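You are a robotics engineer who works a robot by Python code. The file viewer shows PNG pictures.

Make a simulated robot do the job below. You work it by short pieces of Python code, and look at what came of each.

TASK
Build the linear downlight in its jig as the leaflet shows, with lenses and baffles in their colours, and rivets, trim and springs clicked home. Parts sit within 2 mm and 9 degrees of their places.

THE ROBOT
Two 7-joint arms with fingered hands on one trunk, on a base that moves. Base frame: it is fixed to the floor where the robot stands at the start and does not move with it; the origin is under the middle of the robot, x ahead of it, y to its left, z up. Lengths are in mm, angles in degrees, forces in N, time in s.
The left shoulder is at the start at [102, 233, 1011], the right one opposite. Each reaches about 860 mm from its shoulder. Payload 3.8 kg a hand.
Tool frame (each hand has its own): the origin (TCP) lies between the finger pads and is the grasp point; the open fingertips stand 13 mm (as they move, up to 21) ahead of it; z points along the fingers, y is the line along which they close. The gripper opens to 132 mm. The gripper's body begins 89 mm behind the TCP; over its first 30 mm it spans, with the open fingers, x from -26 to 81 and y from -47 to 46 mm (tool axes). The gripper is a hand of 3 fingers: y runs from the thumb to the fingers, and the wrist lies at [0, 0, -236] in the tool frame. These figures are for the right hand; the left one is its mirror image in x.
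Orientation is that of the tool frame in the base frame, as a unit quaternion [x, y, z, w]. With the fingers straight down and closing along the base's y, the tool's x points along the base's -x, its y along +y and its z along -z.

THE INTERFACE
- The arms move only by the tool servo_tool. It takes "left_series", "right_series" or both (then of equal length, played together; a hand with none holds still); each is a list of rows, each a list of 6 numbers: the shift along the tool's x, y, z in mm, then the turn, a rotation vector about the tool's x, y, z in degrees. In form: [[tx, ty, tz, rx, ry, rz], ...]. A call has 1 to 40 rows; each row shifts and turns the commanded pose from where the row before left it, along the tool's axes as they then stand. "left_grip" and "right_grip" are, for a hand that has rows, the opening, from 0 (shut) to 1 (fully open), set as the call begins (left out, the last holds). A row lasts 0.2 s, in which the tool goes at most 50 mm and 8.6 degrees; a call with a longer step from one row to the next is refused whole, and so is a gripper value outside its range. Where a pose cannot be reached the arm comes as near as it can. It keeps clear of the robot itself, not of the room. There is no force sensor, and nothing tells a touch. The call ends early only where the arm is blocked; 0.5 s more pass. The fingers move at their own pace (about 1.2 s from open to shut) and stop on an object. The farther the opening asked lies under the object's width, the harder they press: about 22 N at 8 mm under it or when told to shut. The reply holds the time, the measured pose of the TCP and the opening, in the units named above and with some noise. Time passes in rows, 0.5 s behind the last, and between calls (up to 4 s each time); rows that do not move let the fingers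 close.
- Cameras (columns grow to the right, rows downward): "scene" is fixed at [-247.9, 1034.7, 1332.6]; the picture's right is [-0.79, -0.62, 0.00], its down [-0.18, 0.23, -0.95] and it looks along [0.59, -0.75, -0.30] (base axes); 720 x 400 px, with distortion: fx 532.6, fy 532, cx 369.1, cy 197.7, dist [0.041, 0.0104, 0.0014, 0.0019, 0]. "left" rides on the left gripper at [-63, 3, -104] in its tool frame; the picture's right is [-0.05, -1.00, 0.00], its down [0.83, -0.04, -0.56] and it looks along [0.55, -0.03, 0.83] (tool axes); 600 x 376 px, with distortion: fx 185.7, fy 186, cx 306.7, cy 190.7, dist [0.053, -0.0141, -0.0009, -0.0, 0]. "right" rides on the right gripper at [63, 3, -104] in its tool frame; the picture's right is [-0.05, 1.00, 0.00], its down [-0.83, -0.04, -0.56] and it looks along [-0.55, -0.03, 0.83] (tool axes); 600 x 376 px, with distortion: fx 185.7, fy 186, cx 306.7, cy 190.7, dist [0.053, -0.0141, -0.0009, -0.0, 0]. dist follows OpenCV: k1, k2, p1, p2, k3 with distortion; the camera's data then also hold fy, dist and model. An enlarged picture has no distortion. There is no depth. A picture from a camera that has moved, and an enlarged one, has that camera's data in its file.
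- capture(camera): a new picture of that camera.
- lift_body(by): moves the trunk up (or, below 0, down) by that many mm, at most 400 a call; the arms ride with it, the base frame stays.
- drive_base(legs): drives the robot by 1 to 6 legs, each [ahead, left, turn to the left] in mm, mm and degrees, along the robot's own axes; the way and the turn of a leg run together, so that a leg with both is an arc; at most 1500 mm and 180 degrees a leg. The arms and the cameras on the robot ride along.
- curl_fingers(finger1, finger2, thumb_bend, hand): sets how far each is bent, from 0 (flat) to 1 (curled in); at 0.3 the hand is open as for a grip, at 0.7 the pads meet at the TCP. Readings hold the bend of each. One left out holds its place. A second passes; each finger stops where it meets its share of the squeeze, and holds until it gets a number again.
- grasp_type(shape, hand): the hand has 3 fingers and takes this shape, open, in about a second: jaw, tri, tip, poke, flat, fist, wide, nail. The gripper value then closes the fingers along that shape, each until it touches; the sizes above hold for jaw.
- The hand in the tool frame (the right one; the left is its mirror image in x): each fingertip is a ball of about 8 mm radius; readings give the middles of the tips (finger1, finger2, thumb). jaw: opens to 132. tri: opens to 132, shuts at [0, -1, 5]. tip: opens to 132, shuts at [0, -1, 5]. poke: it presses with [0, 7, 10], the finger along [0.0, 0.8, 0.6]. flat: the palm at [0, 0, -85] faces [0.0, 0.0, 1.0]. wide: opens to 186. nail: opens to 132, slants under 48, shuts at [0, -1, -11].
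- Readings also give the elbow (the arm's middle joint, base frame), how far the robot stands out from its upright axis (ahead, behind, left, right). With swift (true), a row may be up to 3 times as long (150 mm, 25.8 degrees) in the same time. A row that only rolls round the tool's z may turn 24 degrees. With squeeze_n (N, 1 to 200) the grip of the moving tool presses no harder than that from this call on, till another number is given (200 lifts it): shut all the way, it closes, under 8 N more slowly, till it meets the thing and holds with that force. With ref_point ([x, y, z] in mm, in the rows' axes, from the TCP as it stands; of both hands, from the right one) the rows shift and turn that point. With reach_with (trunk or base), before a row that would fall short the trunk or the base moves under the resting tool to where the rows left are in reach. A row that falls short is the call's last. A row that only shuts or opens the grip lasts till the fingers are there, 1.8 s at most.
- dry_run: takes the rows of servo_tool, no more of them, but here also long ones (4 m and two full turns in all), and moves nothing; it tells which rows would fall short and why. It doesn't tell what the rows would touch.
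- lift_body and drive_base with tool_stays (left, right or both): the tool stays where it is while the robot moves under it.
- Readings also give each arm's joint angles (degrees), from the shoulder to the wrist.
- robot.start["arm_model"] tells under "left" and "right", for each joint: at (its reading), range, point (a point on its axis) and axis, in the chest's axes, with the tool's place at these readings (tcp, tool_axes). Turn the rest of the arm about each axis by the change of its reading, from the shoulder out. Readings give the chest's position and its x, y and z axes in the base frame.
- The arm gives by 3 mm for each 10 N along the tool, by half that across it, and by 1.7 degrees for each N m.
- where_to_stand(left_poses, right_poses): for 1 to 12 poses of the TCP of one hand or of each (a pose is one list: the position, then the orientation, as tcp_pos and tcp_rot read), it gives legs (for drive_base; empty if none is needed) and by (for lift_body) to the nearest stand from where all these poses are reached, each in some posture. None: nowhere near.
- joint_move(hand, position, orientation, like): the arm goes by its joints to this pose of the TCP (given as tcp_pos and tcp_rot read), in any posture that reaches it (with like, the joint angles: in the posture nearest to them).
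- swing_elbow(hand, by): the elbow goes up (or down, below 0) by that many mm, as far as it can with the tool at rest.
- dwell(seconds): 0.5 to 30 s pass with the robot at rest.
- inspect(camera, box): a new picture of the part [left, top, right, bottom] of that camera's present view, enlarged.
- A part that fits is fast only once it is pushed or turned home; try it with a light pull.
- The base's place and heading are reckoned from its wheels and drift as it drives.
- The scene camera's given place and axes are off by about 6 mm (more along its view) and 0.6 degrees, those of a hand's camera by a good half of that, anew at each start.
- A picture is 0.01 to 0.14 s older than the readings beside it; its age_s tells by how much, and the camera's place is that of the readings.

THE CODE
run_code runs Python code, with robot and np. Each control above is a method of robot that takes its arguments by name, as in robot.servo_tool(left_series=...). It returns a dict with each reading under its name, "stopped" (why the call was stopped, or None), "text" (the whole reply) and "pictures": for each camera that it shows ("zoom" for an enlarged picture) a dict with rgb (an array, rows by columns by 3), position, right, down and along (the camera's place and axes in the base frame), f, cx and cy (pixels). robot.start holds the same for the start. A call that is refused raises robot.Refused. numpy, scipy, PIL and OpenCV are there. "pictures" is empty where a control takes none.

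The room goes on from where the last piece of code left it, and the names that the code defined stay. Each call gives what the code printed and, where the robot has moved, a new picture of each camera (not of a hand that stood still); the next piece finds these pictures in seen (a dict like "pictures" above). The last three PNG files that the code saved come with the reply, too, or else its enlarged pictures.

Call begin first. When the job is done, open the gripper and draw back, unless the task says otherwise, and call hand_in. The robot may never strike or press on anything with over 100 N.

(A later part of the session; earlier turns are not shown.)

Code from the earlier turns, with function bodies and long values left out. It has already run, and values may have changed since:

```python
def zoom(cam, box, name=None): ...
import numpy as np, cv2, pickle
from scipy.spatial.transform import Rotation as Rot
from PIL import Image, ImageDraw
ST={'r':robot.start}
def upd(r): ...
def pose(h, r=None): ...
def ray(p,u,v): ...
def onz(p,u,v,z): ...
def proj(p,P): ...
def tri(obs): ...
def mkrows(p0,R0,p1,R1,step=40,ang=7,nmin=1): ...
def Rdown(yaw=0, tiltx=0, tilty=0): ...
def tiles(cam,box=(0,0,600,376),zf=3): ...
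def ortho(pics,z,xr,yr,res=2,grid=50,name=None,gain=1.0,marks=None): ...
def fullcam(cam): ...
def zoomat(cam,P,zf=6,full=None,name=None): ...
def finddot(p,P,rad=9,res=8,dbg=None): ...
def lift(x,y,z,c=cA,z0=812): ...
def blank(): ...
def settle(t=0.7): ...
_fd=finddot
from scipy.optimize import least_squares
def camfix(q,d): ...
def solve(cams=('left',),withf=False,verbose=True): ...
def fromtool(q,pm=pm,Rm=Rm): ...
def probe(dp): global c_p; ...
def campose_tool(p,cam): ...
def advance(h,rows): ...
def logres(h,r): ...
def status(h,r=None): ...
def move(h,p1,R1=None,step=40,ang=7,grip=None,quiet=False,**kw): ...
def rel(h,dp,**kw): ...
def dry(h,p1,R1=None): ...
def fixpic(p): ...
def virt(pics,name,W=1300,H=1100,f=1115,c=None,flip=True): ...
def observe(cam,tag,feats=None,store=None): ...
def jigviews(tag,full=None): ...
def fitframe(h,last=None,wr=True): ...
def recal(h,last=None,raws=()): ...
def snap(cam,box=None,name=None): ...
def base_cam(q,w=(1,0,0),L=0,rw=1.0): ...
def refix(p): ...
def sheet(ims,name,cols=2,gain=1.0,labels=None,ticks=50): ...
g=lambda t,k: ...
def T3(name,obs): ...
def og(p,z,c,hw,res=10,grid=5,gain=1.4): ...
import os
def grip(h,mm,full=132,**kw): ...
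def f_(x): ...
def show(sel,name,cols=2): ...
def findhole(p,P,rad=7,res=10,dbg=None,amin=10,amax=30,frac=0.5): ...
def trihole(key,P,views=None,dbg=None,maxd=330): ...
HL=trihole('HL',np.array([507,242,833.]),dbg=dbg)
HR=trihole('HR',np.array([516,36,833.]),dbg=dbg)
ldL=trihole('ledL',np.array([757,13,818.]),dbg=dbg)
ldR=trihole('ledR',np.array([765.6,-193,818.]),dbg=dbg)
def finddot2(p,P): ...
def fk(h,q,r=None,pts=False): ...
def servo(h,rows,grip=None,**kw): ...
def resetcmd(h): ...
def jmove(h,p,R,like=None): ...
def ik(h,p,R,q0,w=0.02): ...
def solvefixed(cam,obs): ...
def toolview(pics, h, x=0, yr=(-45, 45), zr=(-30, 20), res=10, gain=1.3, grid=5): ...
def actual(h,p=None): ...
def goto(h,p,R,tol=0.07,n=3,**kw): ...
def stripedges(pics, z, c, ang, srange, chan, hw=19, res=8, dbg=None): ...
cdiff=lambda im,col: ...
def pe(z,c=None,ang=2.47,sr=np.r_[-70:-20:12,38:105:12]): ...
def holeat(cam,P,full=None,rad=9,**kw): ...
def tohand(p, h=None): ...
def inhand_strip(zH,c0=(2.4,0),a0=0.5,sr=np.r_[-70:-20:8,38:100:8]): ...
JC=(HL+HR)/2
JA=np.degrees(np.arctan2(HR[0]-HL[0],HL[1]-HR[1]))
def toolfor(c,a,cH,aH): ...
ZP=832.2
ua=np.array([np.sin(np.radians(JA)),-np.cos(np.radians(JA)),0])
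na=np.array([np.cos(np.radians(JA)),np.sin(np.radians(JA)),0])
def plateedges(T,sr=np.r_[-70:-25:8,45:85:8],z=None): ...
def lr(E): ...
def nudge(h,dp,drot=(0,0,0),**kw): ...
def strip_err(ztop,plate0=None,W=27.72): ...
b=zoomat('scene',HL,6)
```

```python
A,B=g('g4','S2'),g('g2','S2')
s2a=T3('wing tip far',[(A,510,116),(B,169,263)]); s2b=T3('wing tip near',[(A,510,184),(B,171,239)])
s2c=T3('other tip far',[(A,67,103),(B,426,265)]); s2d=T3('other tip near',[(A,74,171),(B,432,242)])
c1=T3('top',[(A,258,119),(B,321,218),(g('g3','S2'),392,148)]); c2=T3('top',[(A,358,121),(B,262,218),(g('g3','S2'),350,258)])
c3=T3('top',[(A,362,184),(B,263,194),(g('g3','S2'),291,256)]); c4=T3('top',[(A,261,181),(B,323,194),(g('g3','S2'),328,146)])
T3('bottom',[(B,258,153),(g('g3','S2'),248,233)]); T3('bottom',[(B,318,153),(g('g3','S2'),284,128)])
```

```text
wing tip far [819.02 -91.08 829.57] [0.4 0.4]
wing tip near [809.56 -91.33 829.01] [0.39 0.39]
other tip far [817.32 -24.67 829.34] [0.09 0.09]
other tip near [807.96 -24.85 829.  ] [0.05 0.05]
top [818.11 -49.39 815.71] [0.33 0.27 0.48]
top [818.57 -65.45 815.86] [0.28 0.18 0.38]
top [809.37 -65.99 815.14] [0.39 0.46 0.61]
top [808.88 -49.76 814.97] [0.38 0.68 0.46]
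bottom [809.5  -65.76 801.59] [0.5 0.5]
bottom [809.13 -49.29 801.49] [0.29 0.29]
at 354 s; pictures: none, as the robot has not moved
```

```python
move('right',[516,-260,950],quiet=True)
move('left',[511,139,900],quiet=True)
ld=(ldL+ldR)/2
move('left',[620,-60,900],Rdown(92.4),quiet=True)
move('left',[761,-68,885],Rdown(92.4)); settle()
full=snap('left'); a=holeat('left',ldL,full,rad=6); b=holeat('left',ldR,full,rad=6); print(a,b,ldL,ldR)
E=pe(818.3,c=ld,ang=2.4,sr=np.r_[-95:105:15])
blank()
```

```text
left cmd [761. -68. 885.] rpy [ 0.   0.  92.4] err [-1.3  1.1 -0.1] [-0.17  0.32 -0.13] gap 33.1 q [130.7, 54.4, -81.1, 75.6, -76.3, 94.9, 53.0]
[758.58  13.29 818.14] [ 767.03 -192.7   818.44] [756.92  13.16 818.14] [ 765.59 -193.4   818.44]
[[-95.   -80.   -65.   -50.   -35.   -20.    -5.    10.    25.    40.    55.    70.    85.   100.  ]
 [  1.59   1.69   1.56   1.68   1.55   1.54   1.53   1.54   1.53   1.63   1.68   1.5    1.62   1.55]
 [ 27.87  27.49  27.78  27.55  27.73  27.74  27.74  27.74  27.75  27.48  27.4   27.74  27.51  27.59]]
at 360 s; pictures: scene, right, left, b.png
```

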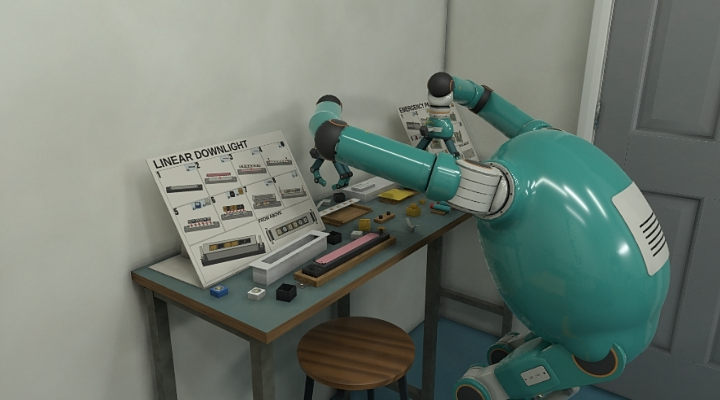

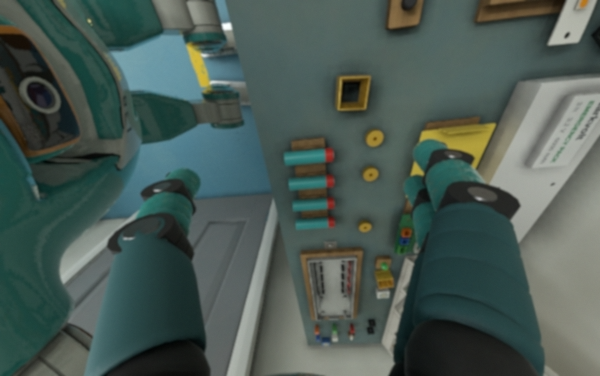

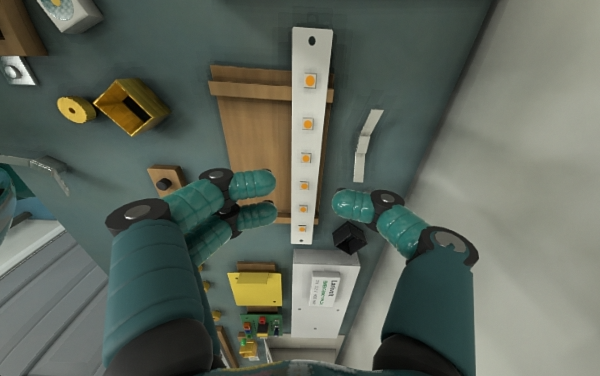

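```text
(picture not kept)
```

```python
ld=(a+b)/2; lang=np.degrees(np.arctan2(b[0]-a[0],a[1]-b[1])); print(ld,lang)
ul=np.array([np.sin(np.radians(lang)),-np.cos(np.radians(lang)),0])
tg=ld+16.5*ul+[-1.2,0,0]
grip('left',38)
move('left',[tg[0],tg[1],845],Rdown(90+lang),step=15); settle(0.5)
c=zoomat('left',[805,-100,820],4,name='z1.png')
move('left',[tg[0],tg[1],811.2],step=5); settle(0.5)
E=pe(818.3,c=ld,ang=lang,sr=np.r_[-55:-5:12,52:100:12])
c=zoomat('left',[790,-106,820],3,name='z2.png'); c=zoomat('scene',[770,-100,820],6,name='z3.png')
```

```text
[762.8  -89.71 818.29] 2.3501531471751638
gap 36.3 [[-12.0, 26.9, -10.8], [11.4, 26.8, -10.8], [0.0, -27.7, -11.7]] [0.63, 0.63, 0.45]
left cmd [ 762.28 -106.19  845.  ] rpy [ 0.    0.   92.35] err [-1.78 -0.71  1.1 ] [-0.   -0.    0.08] gap 36.7 q [128.3, 48.9, -82.0, 74.9, -78.5, 91.0, 56.6]
left cmd [ 762.28 -106.19  811.2 ] rpy [ 0.    0.   92.35] err [-0.98  0.79  1.4 ] [-0.   -0.   -0.08] gap 36.7 q [124.9, 48.4, -83.4, 75.8, -80.3, 87.2, 57.0]
[[-55.   -43.   -31.   -19.    -7.    52.    64.    76.    88.  ]
 [ -0.31  -0.25  -0.17  -0.09  -0.16   0.07   0.08   0.1    0.11]
 [ 27.44  27.44  27.35  27.37  27.41  27.56  27.4   27.46  27.47]]
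at 364 s; pictures: scene, left, z1.png, z2.png, z3.png
```

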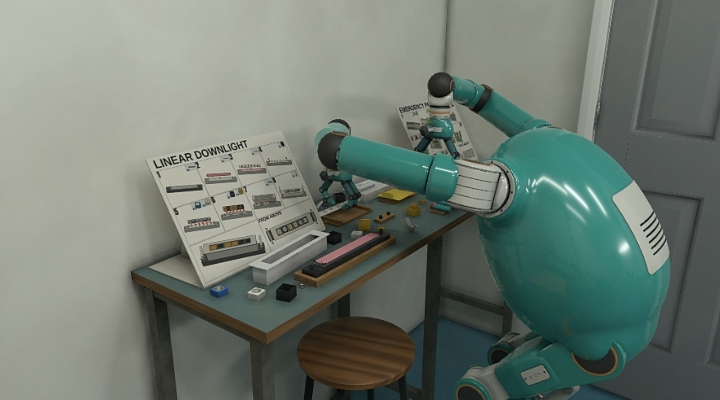

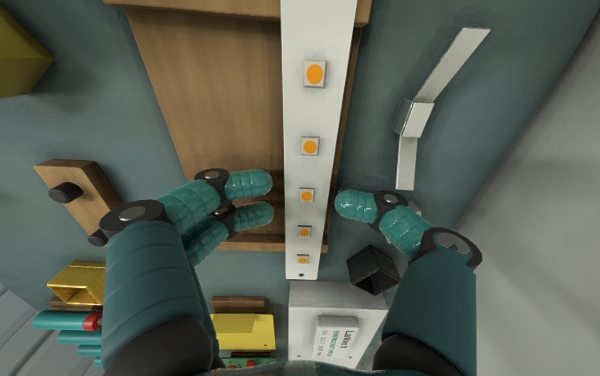

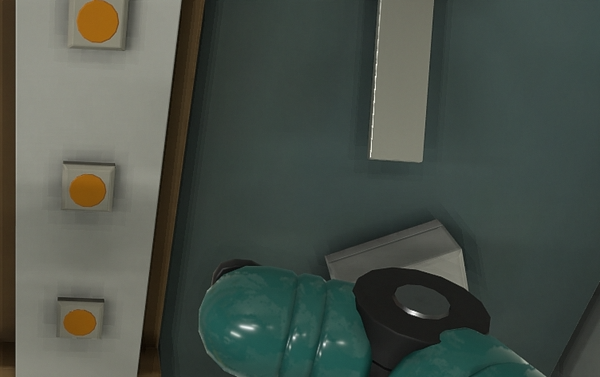

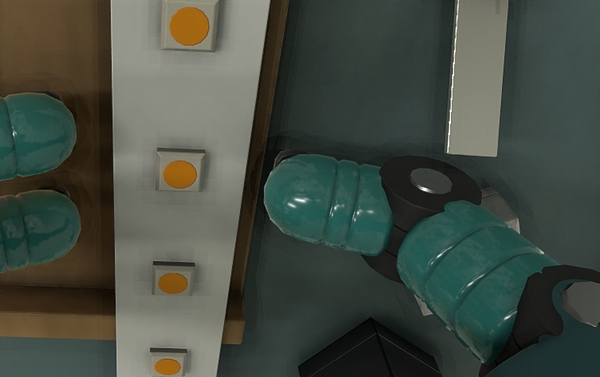

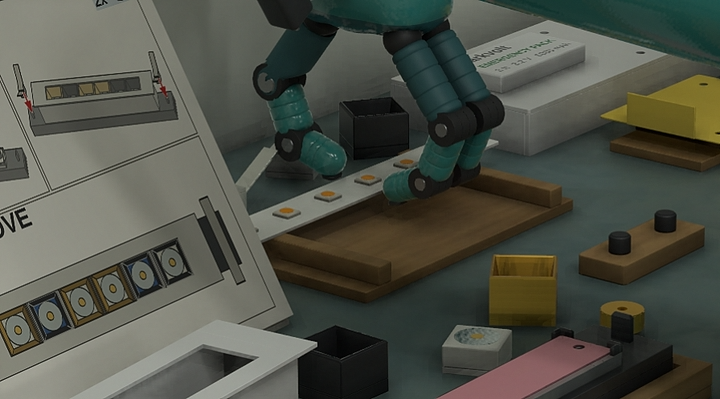

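```python
rel('left',[0,0,-1.3],quiet=True); settle(0.5)
grip('left',0,squeeze_n=5); r=settle(0.5); print(r['left_finger_gap'],r['left_fingertips'])
E=pe(817.3,c=ld,ang=lang,sr=np.r_[-55:-5:12,52:100:12])
rel('left',[0,0,6],step=3); r=settle(0.5); print(r['left_finger_gap'],r['left_fingertips'])
E=pe(822.3,c=ld,ang=lang,sr=np.r_[-55:-5:12,52:100:12])
c=zoomat('left',[765,-106,820],4,name='z2.png'); c=zoomat('scene',[770,-100,820],6,name='z3.png')
```

```text
gap 22.4 [[-11.7, 17.7, -10.7], [12.8, 17.9, -11.3], [0.0, -21.7, -12.6]] [0.7, 0.7, 0.51]
21.7 [[-12.0, 16.5, -11.7], [12.1, 17.7, -11.4], [0.1, -20.6, -11.4]]
[[-55.   -43.   -31.   -19.    -7.    52.    64.    76.    88.  ]
 [  0.09   0.12   0.13   0.15   0.07   0.04  -0.1   -0.14  -0.16]
 [ 27.57  27.47  27.45  27.45  27.44  27.59  27.54  27.6   27.59]]
left cmd [ 762.28 -106.19  815.9 ] rpy [ 0.    0.   92.35] err [-0.98 -1.21  0.3 ] [-0.08  0.08  0.08] gap 20.8 q [125.2, 48.3, -83.2, 75.5, -80.1, 87.6, 56.8]
20.8 [[-12.0, 16.5, -11.7], [12.1, 17.7, -11.4], [0.1, -20.6, -11.4]]
[[-55.   -43.   -31.   -19.    -7.    52.    64.    76.    88.  ]
 [  0.51   0.5    0.54   0.51   0.46   0.4    0.32   0.28   0.2 ]
 [ 27.5   27.5   27.4   27.51  27.52  27.71  27.67  27.72  27.78]]
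at 368 s; pictures: scene, left, z2.png, z3.png
```

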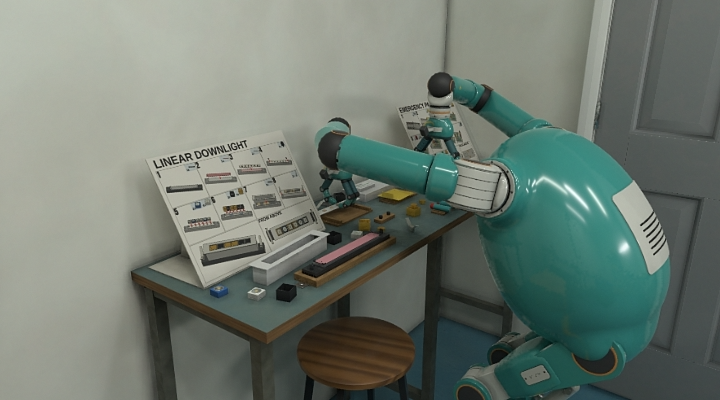

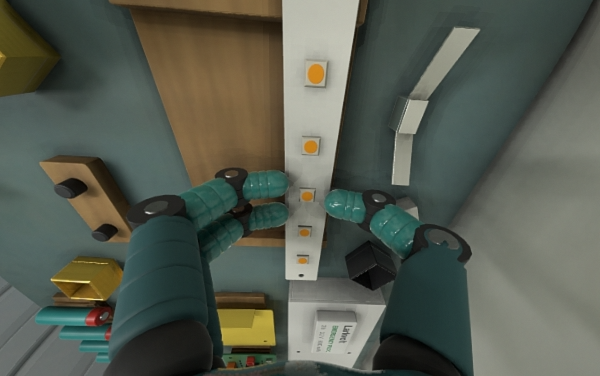

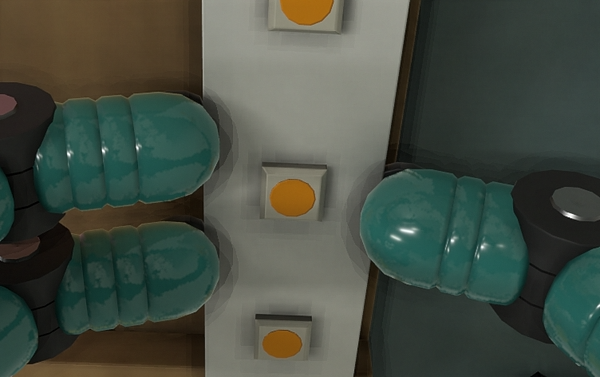

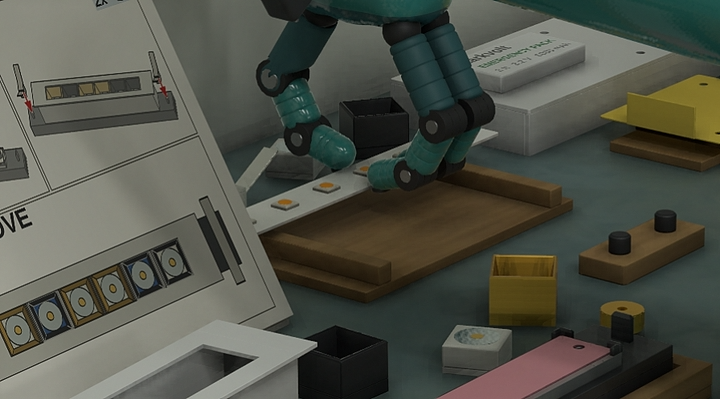

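```python
def inhand_strip(zH,c0=(2.4,0),a0=0.5,sr=np.r_[-70:-20:8,38:100:8],yc=0,W=27.68):
    T=[tohand(p) for p in tiles('left',(250,0,350,330),5)]
    E=stripedges(T,zH,c0,a0,sr,cdiff); w=E[:,2]-E[:,1]; kw=np.polyfit(E[:,0],w,1); ok=np.abs(w-np.polyval(kw,E[:,0]))<0.3
    k=np.polyfit(E[ok,0],(E[ok,1]+E[ok,2])/2,1); kw=np.polyfit(E[ok,0],w[ok],1)
    ang=a0+np.degrees(k[0]); cx=c0[0]+k[1]
    cz=T[0]['position'][2]-zH
    z0=zH+cz*(1-W/kw[1]); slope=cz*kw[0]/W
    P=np.array([cx+(103.5-yc)*np.sin(np.radians(ang)),yc-103.5,z0+slope*(103.5-yc)]); f=None
    for p in T[::-1]:
        f=findhole(p,P,rad=6)
        if f: break
    cy=f[1][1]+103.5 if f else None
    print('in hand: x',round(cx,2),'y',cy,'ang',round(ang,3),'z0',round(z0,2),'rise toward far end deg',round(np.degrees(slope),2),'n',ok.sum(),'gap',ST['r']['left_finger_gap'])
    return np.array([cx-(cy or yc)*np.sin(np.radians(ang)),cy if f else yc,z0-slope*yc]),ang,np.degrees(slope)
rel('left',[0,0,45],step=10,quiet=True); settle(0.5)
cH,aH,sl=inhand_strip(6.0,(1.5,0),0,yc=16.5)
move('left',[620,-90,880],Rdown(91),step=20,quiet=True)
p,R=toolfor([JC[0],JC[1],870],JA,cH,aH)
move('left',[p[0],p[1],880],R,step=20)
move('right',[516,-34,885],Rdown(270))
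settle(); cH,aH,sl=inhand_strip(6.0,(1.5,0),0,yc=16.5)
hR=holeat('right',[HR[0],HR[1],ZP+1],rad=4.5,frac=0.8); print(hR)
blank()
```

```text
in hand: x 1.71 y None ang -0.507 z0 6.79 rise toward far end deg 1.27 n 3 gap 20.8
left cmd [510.28 122.38 880.  ] rpy [ 0.    0.   93.03] err [-0.68  0.32  0.6 ] [ 0.08 -0.08 -0.28] gap 20.8 q [123.8, 112.3, -74.2, 135.9, -67.8, 91.4, 55.6]
right cmd [516. -34. 885.] rpy [  0.   0. -90.] err [ 2.1  1.6 -0.3] [ 0.16  0.   -0.  ] gap 132.0 q [137.9, 16.5, -72.0, 87.5, -76.3, 93.2, -78.1]
in hand: x 2.05 y 17.995750878094753 ang -0.161 z0 6.33 rise toward far end deg 0.21 n 9 gap 20.8
None
at 377 s; pictures: scene, right, left, b.png
```

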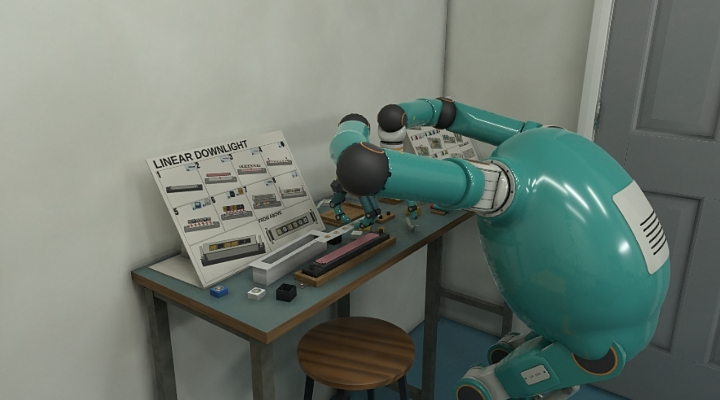

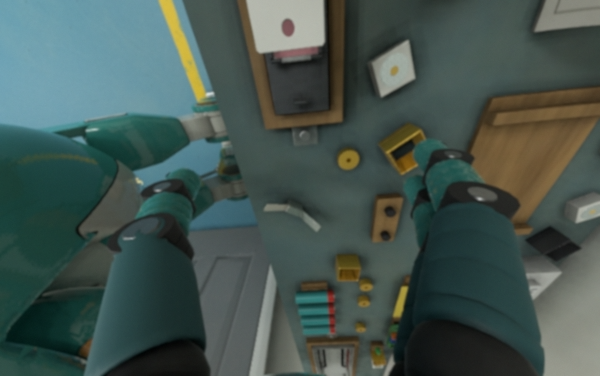

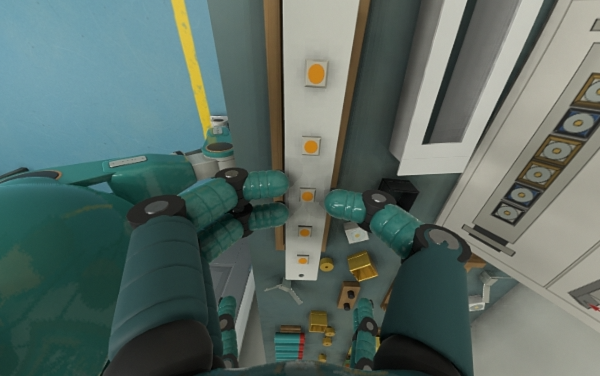

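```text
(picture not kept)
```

```python
def ledfit(T,c0,a0,zdot):
    obs=[]
    u0=np.array([np.sin(np.radians(a0)),-np.cos(np.radians(a0)),0])
    for s in (-80,-48,-16,16,48,80):
        P=np.array([c0[0],c0[1],zdot])+s*u0
        for p in T:
            uv=proj(p,P)[0]; h,w=p['rgb'].shape[:2]
            if not(25<uv[0]<w-25 and 25<uv[1]<h-25): continue
            f=_fd(p,P,rad=6,res=10)
            if f and f[2]>28: obs.append((s,p,f[0])); break
    def res(x):
        u=np.array([np.sin(np.radians(x[3]))*np.cos(np.radians(x[4])),-np.cos(np.radians(x[3]))*np.cos(np.radians(x[4])),np.sin(np.radians(x[4]))])
        return np.concatenate([(proj(p,x[:3]+s*u)[0]-uv) for s,p,uv in obs])
    s_=least_squares(res,[c0[0],c0[1],zdot,a0,0])
    print('LED row centre',s_.x[:3],'ang %.2f rise %.2f'%tuple(s_.x[3:]),'n',len(obs),'rms px %.2f'%np.sqrt(np.mean(s_.fun**2)))
    return s_.x
def ledtiles():
    return [snap('left',[255,v,365,v+69]) for v in (40,110,165,215)]
x=ledfit([tohand(p) for p in ledtiles()],cH,aH,cH[2]+2.3)
blank()
```

```text
LED row centre [ 2.15 16.95  8.02] ang -0.16 rise 0.17 n 5 rms px 0.07
at 377 s; pictures: b.png
```

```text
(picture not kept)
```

```python
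cH=np.array([2.15,16.95,5.75]); aH=-0.16
p,R=toolfor([JC[0],JC[1],ZP+11.5],JA,cH,aH)
R=Rot.from_rotvec(np.radians([0.17,0,0]))*R
move('left',p-13*ua,R,step=10); settle(0.5)
hP=holeat('right',[HR[0],HR[1],ZP+1],rad=4.5,frac=0.8); hR=holeat('right',[HR[0],HR[1],ZP],rad=4.5,frac=1.25,amin=8); print('pad hole',hP,'sink hole',hR)
a=zoomat('right',HR+[0,4,0],6,name='z1.png')
def board_err(ztop,shift=0):
    T=tiles('left',(250,0,350,330),5)
    Pl=plateedges(T,sr=np.r_[-55:-10:8,58:92:8]); w=Pl[:,2]-Pl[:,1]; ok=np.abs(w-33.05)<0.35; s=Pl[ok,0]
    if ok.sum()>3 and s.min()<0<s.max(): kp=np.polyfit(s,(Pl[ok,1]+Pl[ok,2])/2,1)
    elif ok.sum()>0: kp=np.array([0,np.mean((Pl[ok,1]+Pl[ok,2])/2)])
    else: kp=np.array([0,0.]); print('no plate edges')
    x=ledfit(ledtiles(),JC+shift*ua,JA,ztop+2.3)
    d=x[:3]-JC
    sR=holeat('right',np.r_[HR[:2],ztop]+shift*ua,rad=5,amin=8)
    tp,Ra=actual('left'); tilt=np.degrees((Ra*Rdown(90+JA-aH).inv()).as_rotvec())
    print('lat %.2f ang %.2f along %.2f top z %.2f plate'%(d@na-kp[1],x[3]-JA-np.degrees(kp[0]),d@ua-shift,x[2]-2.3),kp,ok.sum(),'right hole',None if sR is None else (sR-shift*ua-hR)[:2],'tool rot',tilt)
board_err(ZP+11.5,-13)
a=zoomat('right',HR+[0,4,0],6,name='z1.png')
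```

```text
left cmd [509.34 134.91 837.95] rpy [-0.01 -0.17 92.69] err [-1.04 -0.21  0.15] [ 0.15  0.01 -0.34] gap 20.8 q [117.5, 114.4, -78.3, 137.9, -74.3, 84.0, 52.7]
pad hole [515.32  35.46 833.2 ] sink hole [515.28  35.22 832.2 ]
no plate edges
LED row centre [510.67 151.81 846.09] ang 2.31 rise -0.04 n 5 rms px 0.05
lat -0.02 ang -0.22 along 0.13 top z 843.79 plate [0. 0.] 0 right hole [-1.55 -0.25] tool rot [ 0.21  0.05 -0.22]
at 379 s; pictures: scene, left, z1.png
```

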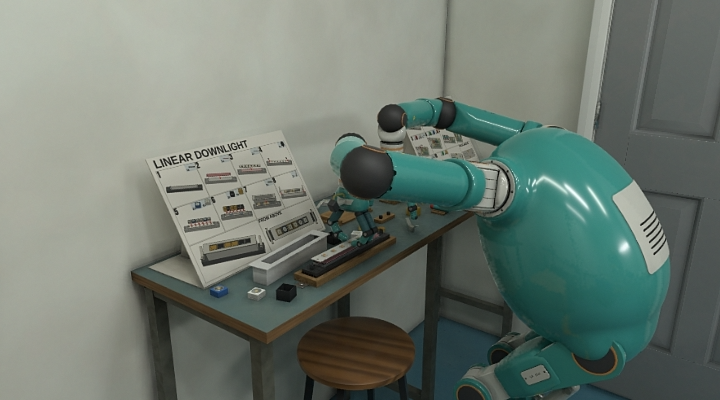

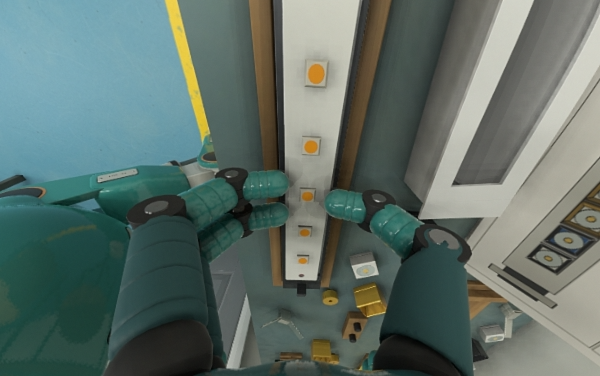

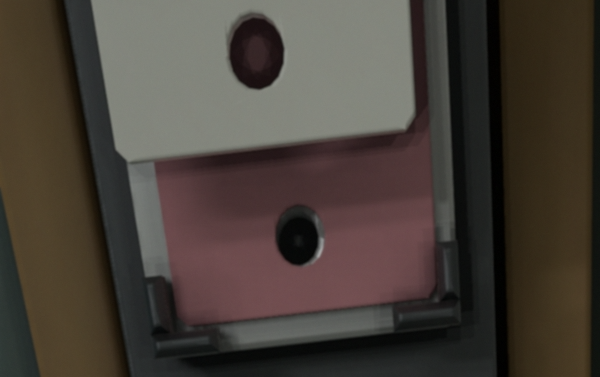

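```python
nudge('left',13*ua+1.15*na+[0,0.2,-3],[0,0,0.2],step=5); settle(0.5)
board_err(ZP+8.5)
a=zoomat('right',HR+[0,0,0],6,name='z1.png')
```

```text
LED row centre [512.28 139.14 843.18] ang 2.25 rise -0.01 n 5 rms px 0.05
lat 0.16 ang -0.27 along -0.14 top z 840.88 plate [0.   0.86] 1 right hole [-0.47  0.28] tool rot [ 0.17  0.09 -0.27]
at 381 s; pictures: scene, left, z1.png
```

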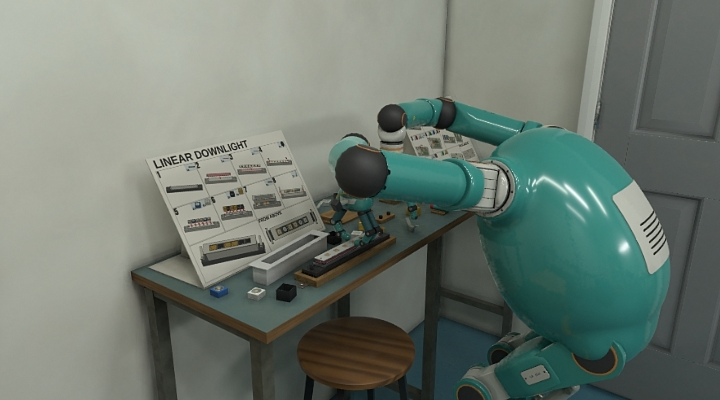

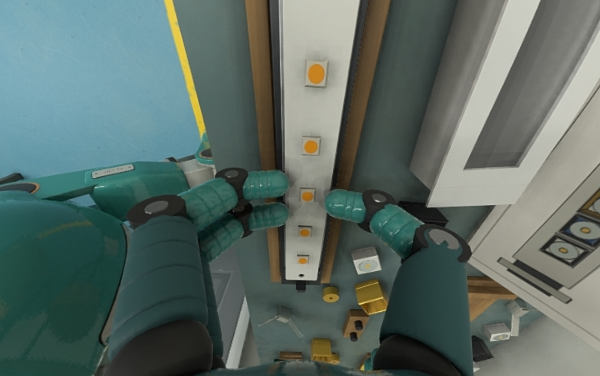

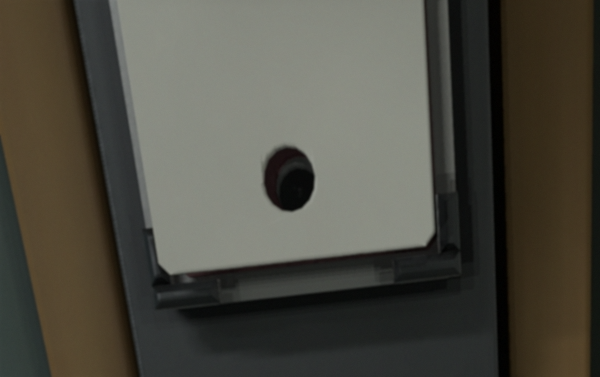

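```python
nudge('left',0.05*na+[0,-0.2,-1.8],[0,0,0.2],step=5); settle(0.5)
board_err(ZP+6.7)
a=zoomat('right',HR+[0,0,0],6,name='z1.png')
```

```text
LED row centre [512.41 139.   841.39] ang 2.72 rise 0.02 n 5 rms px 0.05
lat 0.67 ang 0.20 along 0.01 top z 839.09 plate [0.   0.48] 4 right hole [ 0.86 -0.42] tool rot [0.14 0.05 0.2 ]
at 382 s; pictures: scene, z1.png
```

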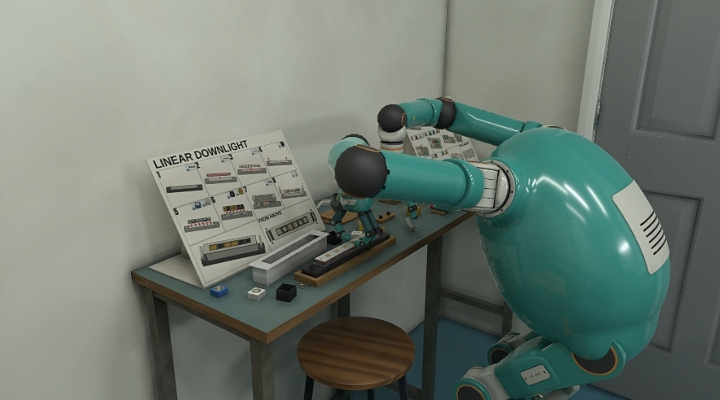

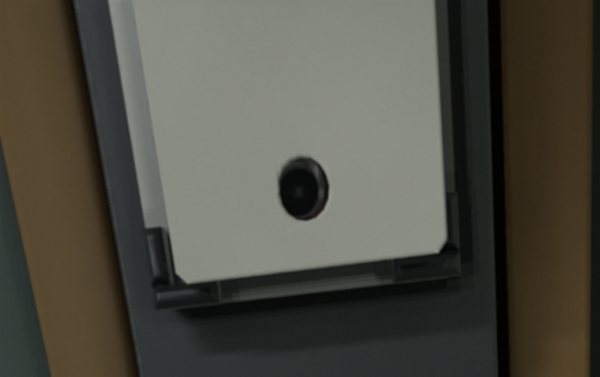

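```python
nudge('left',-0.5*na+[0,0.35,0],[0,0,-0.08],step=5); settle(0.5)
board_err(ZP+6.7)
a=zoomat('right',HR+[0,0,0],6,name='z1.png')
```

```text
LED row centre [511.6  139.19 841.37] ang 2.80 rise -0.03 n 5 rms px 0.06
lat -0.20 ang 0.27 along -0.22 top z 839.07 plate [0.   0.55] 1 right hole [0.22 0.37] tool rot [0.18 0.1  0.27]
at 383 s; pictures: scene, z1.png
```

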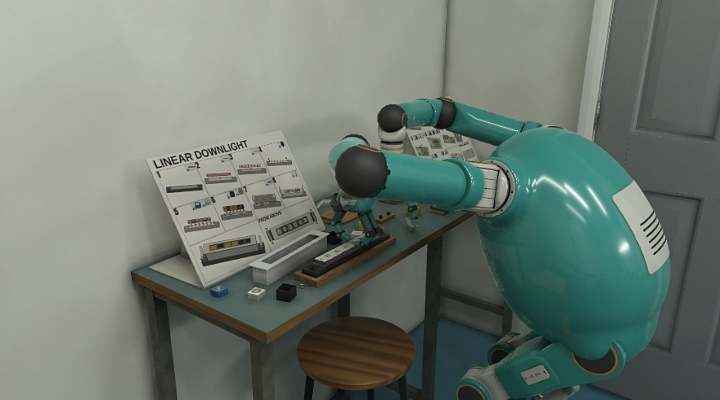

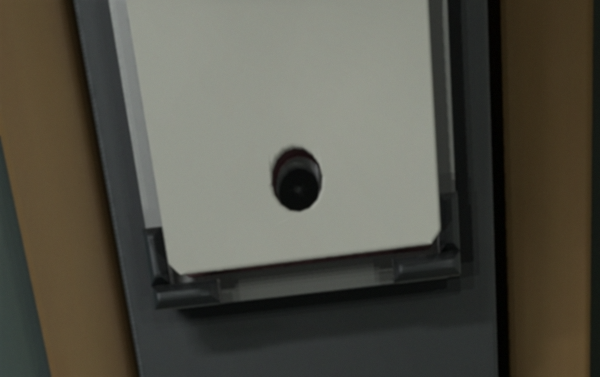

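```python
nudge('left',0.2*na+[0,-0.2,-0.5],[0,0,-0.1],step=5); settle(0.5)
board_err(ZP+6.2)
blank()
```

```text
no plate edges
LED row centre [511.77 139.04 840.98] ang 2.80 rise -0.02 n 5 rms px 0.04
lat 0.51 ang 0.27 along -0.07 top z 838.68 plate [0. 0.] 0 right hole [0.24 0.41] tool rot [0.18 0.1  0.27]
at 383 s; pictures: scene, b.png
```

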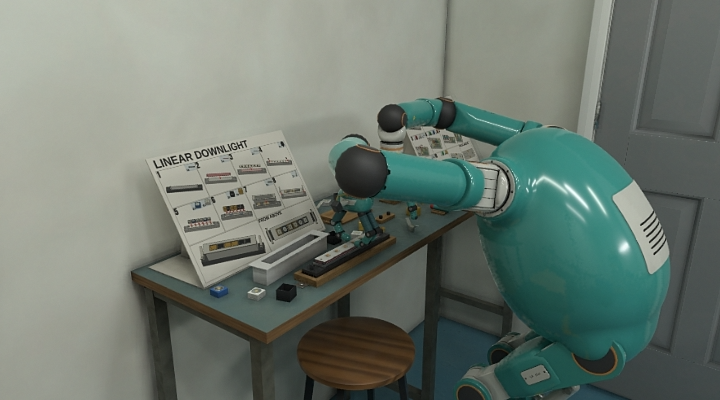

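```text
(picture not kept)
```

```python
nudge('left',0.1*na+[0,-0.1,-0.7],[0,0,-0.12],step=5); settle(0.5)
board_err(ZP+5.5)
blank()
```

```text
no plate edges
LED row centre [512.31 139.   840.25] ang 2.19 rise -0.02 n 5 rms px 0.05
lat 1.05 ang -0.33 along 0.00 top z 837.95 plate [0. 0.] 0 right hole [ 0.11 -0.46] tool rot [ 0.19 -0.04 -0.33]
at 384 s; pictures: scene, b.png
```

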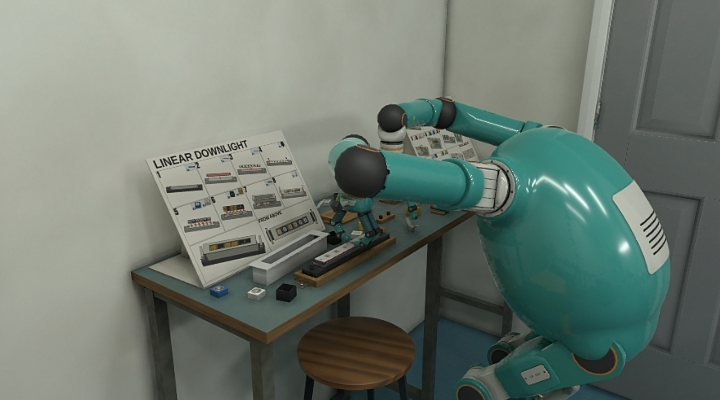

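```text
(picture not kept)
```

```python
nudge('left',-0.55*na+[0,0.25,-1.0],[0,0,0.08],step=5); settle(0.3)
board_err(ZP+4.5)
nudge('left',[0,0,-1.0],step=5); settle(0.3)
board_err(ZP+3.9)
def sczoom(P,name,hw=(120,70),k=3):
    b=zoomat('scene',P,6); u,v=proj(b,P)[0].astype(int); u=int(np.clip(u,hw[0],720-hw[0])); v=int(np.clip(v,hw[1],b['rgb'].shape[0]-hw[1]))
    im=cv2.resize(b['rgb'][v-hw[1]:v+hw[1],u-hw[0]:u+hw[0]],None,fx=k,fy=k,interpolation=cv2.INTER_CUBIC)
    Image.fromarray((255*(im/255.)**(1/1.3)).astype(np.uint8)).save(name); return b
a=zoomat('right',HR+[0,0,0],6,name='z1.png'); sczoom(HL,'z2.png');
```

```text
Traceback (most recent call last):
  File "code87", line 2, in <module>
    nudge('left',-0.55*na+[0,0.25,-1.0],[0,0,0.08],step=5); settle(0.3)
                                                            ~~~~~~^^^^^
  File "code15", line 4, in settle
    return upd(robot.dwell(seconds=t))
               ~~~~~~~~~~~^^^^^^^^^^^
Refused: 0.3 is not a number from 0.5 to 30
at 385 s; pictures: scene
```

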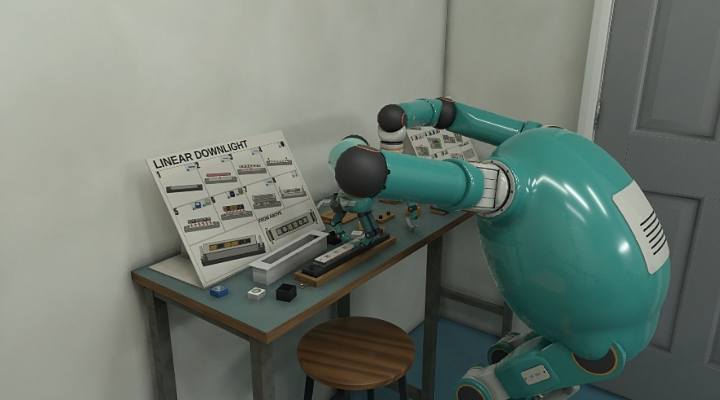

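```python
settle(0.5)
board_err(ZP+4.5)
def sczoom(P,name,hw=(120,70),k=3):
    b=zoomat('scene',P,6); u,v=proj(b,P)[0].astype(int); u=int(np.clip(u,hw[0],720-hw[0])); v=int(np.clip(v,hw[1],b['rgb'].shape[0]-hw[1]))
    im=cv2.resize(b['rgb'][v-hw[1]:v+hw[1],u-hw[0]:u+hw[0]],None,fx=k,fy=k,interpolation=cv2.INTER_CUBIC)
    Image.fromarray((255*(im/255.)**(1/1.3)).astype(np.uint8)).save(name); return b
a=zoomat('right',HR+[0,0,0],6,name='z1.png'); b=sczoom(HL,'z2.png')
```

```text
LED row centre [511.76 139.25 839.17] ang 2.23 rise 0.07 n 5 rms px 0.03
lat 0.13 ang -0.30 along -0.27 top z 836.87 plate [0.   0.37] 2 right hole [-0.51  0.35] tool rot [ 0.1  -0.02 -0.29]
at 385 s; pictures: scene, z1.png, z2.png
```

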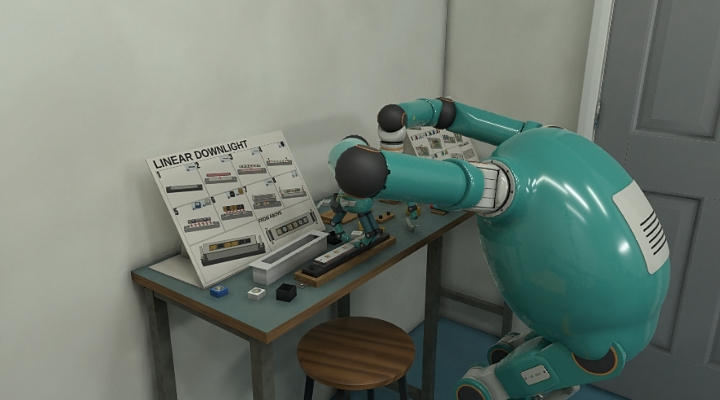

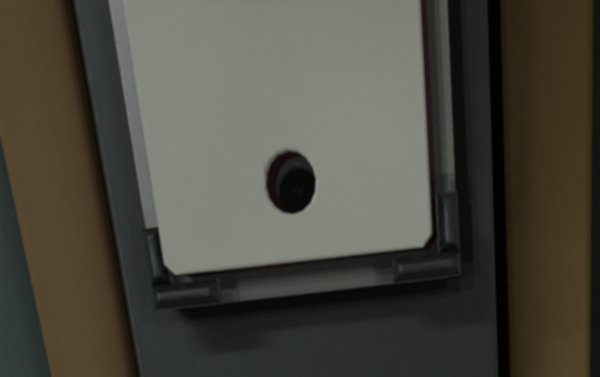

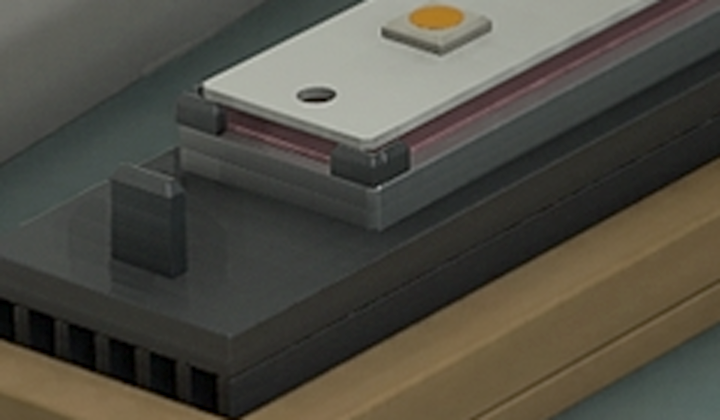

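```python
nudge('left',[0,-0.15,-1.5],step=0.75); settle(0.5)
board_err(ZP+3.2)
a=zoomat('right',HR+[0,0,0],6,name='z1.png'); b=sczoom(HL,'z2.png')
```

```text
LED row centre [511.8  139.05 837.74] ang 2.39 rise -0.05 n 5 rms px 0.05
lat 0.02 ang -0.19 along -0.08 top z 835.44 plate [0.   0.52] 6 right hole [-0.49  0.35] tool rot [ 0.21 -0.02 -0.14]
at 386 s; pictures: scene, z1.png, z2.png
```

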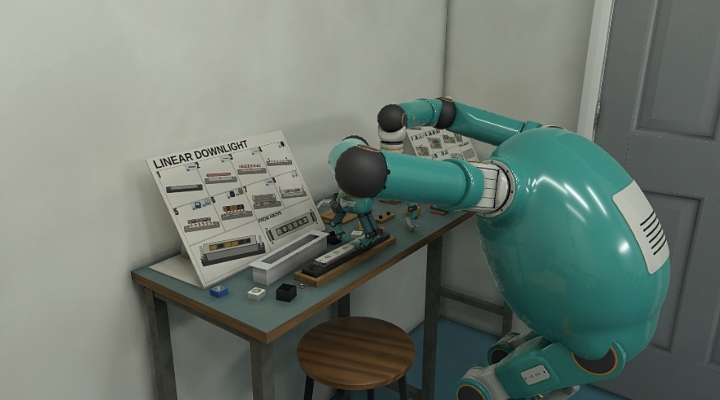

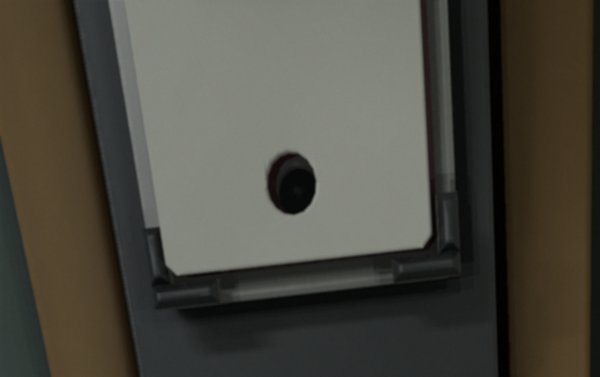

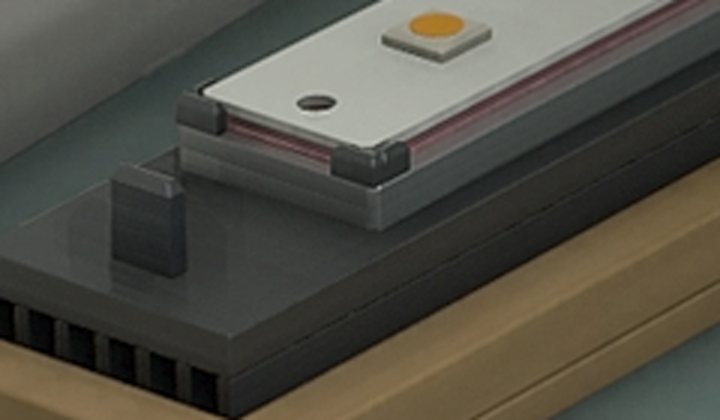

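```python
nudge('left',0.3*na+[0,-0.1,-0.9],step=0.75); settle(0.5)
board_err(ZP+2.8)
grip('left',33); settle(0.5)
rel('left',[0,0,25],step=5,quiet=True); settle(0.5)
x=ledfit(tiles('left',(255,0,365,290),5.5),JC,JA,ZP+4.9)
a=zoomat('right',HR+[0,0,0],6,name='z1.png'); b=sczoom(HL,'z2.png')
```

```text
LED row centre [511.82 139.06 836.99] ang 2.28 rise 0.07 n 5 rms px 0.04
lat 0.04 ang -0.20 along -0.08 top z 834.69 plate [-0.    0.51] 6 right hole [-0.43  0.32] tool rot [ 0.1  -0.05 -0.25]
gap 32.4 [[-11.8, 24.4, -11.0], [11.7, 23.7, -10.2], [-0.1, -25.5, -11.5]] [0.65, 0.65, 0.48]
LED row centre [512.03 139.13 836.96] ang 2.46 rise -0.00 n 5 rms px 0.06
at 391 s; pictures: scene, left, z1.png, z2.png
```

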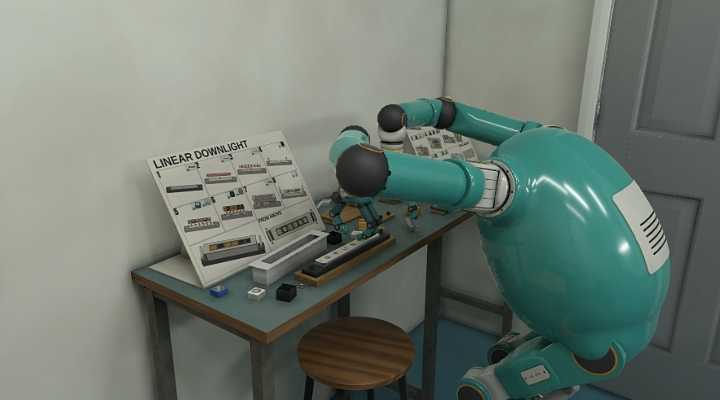

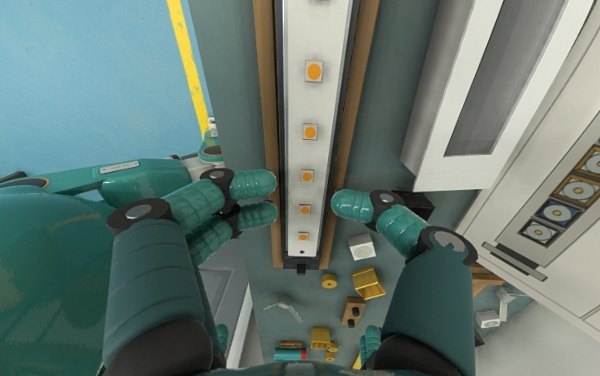

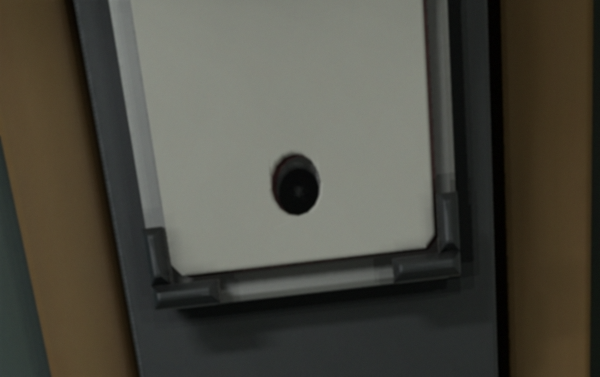

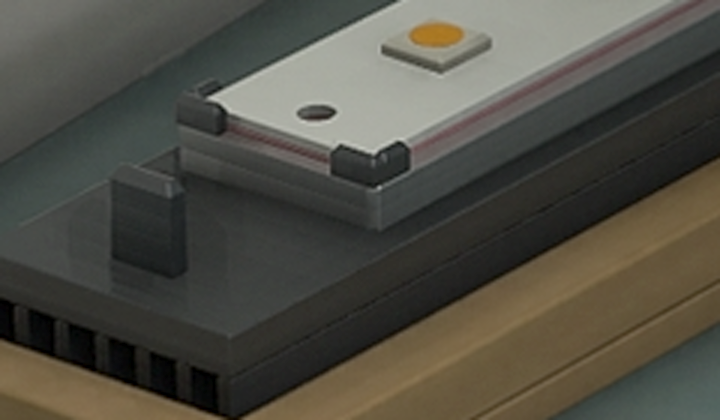

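```python
RA=T3('rivet A',[(g('g1','RIV'),331,147),(g('g2','RIV'),385,214),(g('g6','RIV'),209,218)])
RB=T3('rivet B',[(g('g1','RIV'),308,292),(g('g2','RIV'),144,213),(g('g6','RIV'),449,57)])
T3('holder corner',[(g('g1','RIV'),264,60),(g('g2','RIV'),481,118),(g('g6','RIV'),182,349)])
T3('holder corner',[(g('g1','RIV'),404,60),(g('g2','RIV'),474,278),(g('g6','RIV'),78,185)])
ims=[og(g('g6','RIV'),RA[2],RA,[12,12],res=15,grid=2),og(g('g2','RIV'),RA[2],RA,[12,12],res=15,grid=2)]
os.remove('tmp.png'); sheet(ims,'o1.png',ticks=0)
b=sczoom((RA+RB)/2,'z2.png',hw=(80,45),k=4)
```

```text
rivet A [ 612.98 -121.93  818.5 ] [0.18 0.17 0.23]
rivet B [ 614.79 -161.7   818.42] [0.13 0.08 0.07]
holder corner [ 598.42 -106.75  810.9 ] [0.07 0.25 0.2 ]
holder corner [ 625.89 -105.41  811.03] [0.49 0.32 0.78]
at 391 s; pictures: o1.png, z2.png
```

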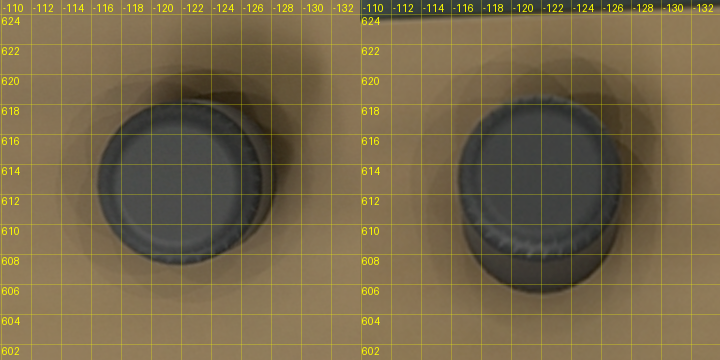

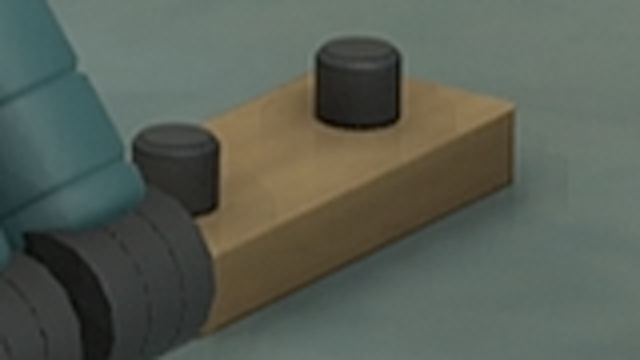

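```python
move('right',[520,-300,950],quiet=True)
rel('left',[0,0,40],quiet=True)
move('left',[613,-122,880],Rdown(92.5),quiet=True)
grip('left',24)
move('left',[613,-122,835],Rdown(92.5)); settle(0.5)
def fitcirc(p,P,R0,res=15,dark=True,arcs=None,win=1.6,dbg=None):
    # fit a circle of about radius R0 in the plane z=P[2] to the strongest radial edges
    P=np.array(P,float); c=P[:2].copy()
    for it in range(3):
        angs=np.radians(np.arange(0,360,5.)) if arcs is None else np.radians(arcs)
        rs=np.arange(R0-win,R0+win,1/res); pts=[];ws=[]
        Q=np.zeros((len(angs),len(rs),3)); Q[...,0]=c[0]+np.cos(angs)[:,None]*rs; Q[...,1]=c[1]+np.sin(angs)[:,None]*rs; Q[...,2]=P[2]
        uv=proj(p,Q.reshape(-1,3)).astype(np.float32)
        im=cv2.remap(p['rgb'],uv[:,0].reshape(Q.shape[:2]),uv[:,1].reshape(Q.shape[:2]),cv2.INTER_LINEAR).astype(np.float32)
        im=cv2.GaussianBlur(im,(0,0),sigmaX=1.5,sigmaY=0.01)
        gr=np.gradient(im,axis=1).sum(2)*(1 if dark else -1)
        i=np.argmax(gr[:,2:-2],1)+2; w=gr[np.arange(len(angs)),i]
        pts=Q[np.arange(len(angs)),i,:2]; ok=w>0.3*np.percentile(w,75)
        s=least_squares(lambda x:np.r_[np.hypot(*(pts[ok]-x[:2]).T)-x[2],(x[2]-R0)*0.3],[c[0],c[1],R0],loss='cauchy',f_scale=0.08)
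        c=s.x[:2]; win=max(0.8,win*0.7)
    if dbg is not None:
        im=Image.fromarray(ortho(p,P[2],(c[0]-R0-4,c[0]+R0+4),(c[1]-R0-4,c[1]+R0+4),res,grid=0,gain=1.0)).point(lambda v:int(255*(v/255)**0.65)); d=ImageDraw.Draw(im); m=(R0+4)*res; r_=s.x[2]*res
        d.ellipse([m-r_,m-r_,m+r_,m+r_],outline=(255,0,0)); dbg.append(np.array(im))
    return np.array([c[0],c[1],P[2]]),s.x[2],int((np.abs(s.fun[:-1])<0.15).sum())
dbg=[]
for P in (RA,RB):
    p=zoomat('left',P,6); print(fitcirc(p,[P[0]+0.7,P[1],817.7],5.5,arcs=np.arange(-180,1,5.),dbg=dbg))
sheet(dbg,'o1.png',ticks=0)
```

```text
gap 24.7 [[-11.6, 20.2, -11.2], [11.7, 19.9, -10.3], [-0.1, -21.4, -11.5]] [0.68, 0.68, 0.52]
left cmd [ 613. -122.  835.] rpy [ 0.   0.  92.5] err [-1.8 -1.3 -0.2] [ 0.16  0.   -0.07] gap 24.0 q [128.5, 58.7, -81.1, 112.7, -77.4, 86.1, 84.4]
(array([ 613.88, -121.15,  817.7 ]), np.float64(5.404298849217886), 32)
(array([ 615.66, -161.34,  817.7 ]), np.float64(5.351929660382453), 36)
at 398 s; pictures: scene, right, left, o1.png
```

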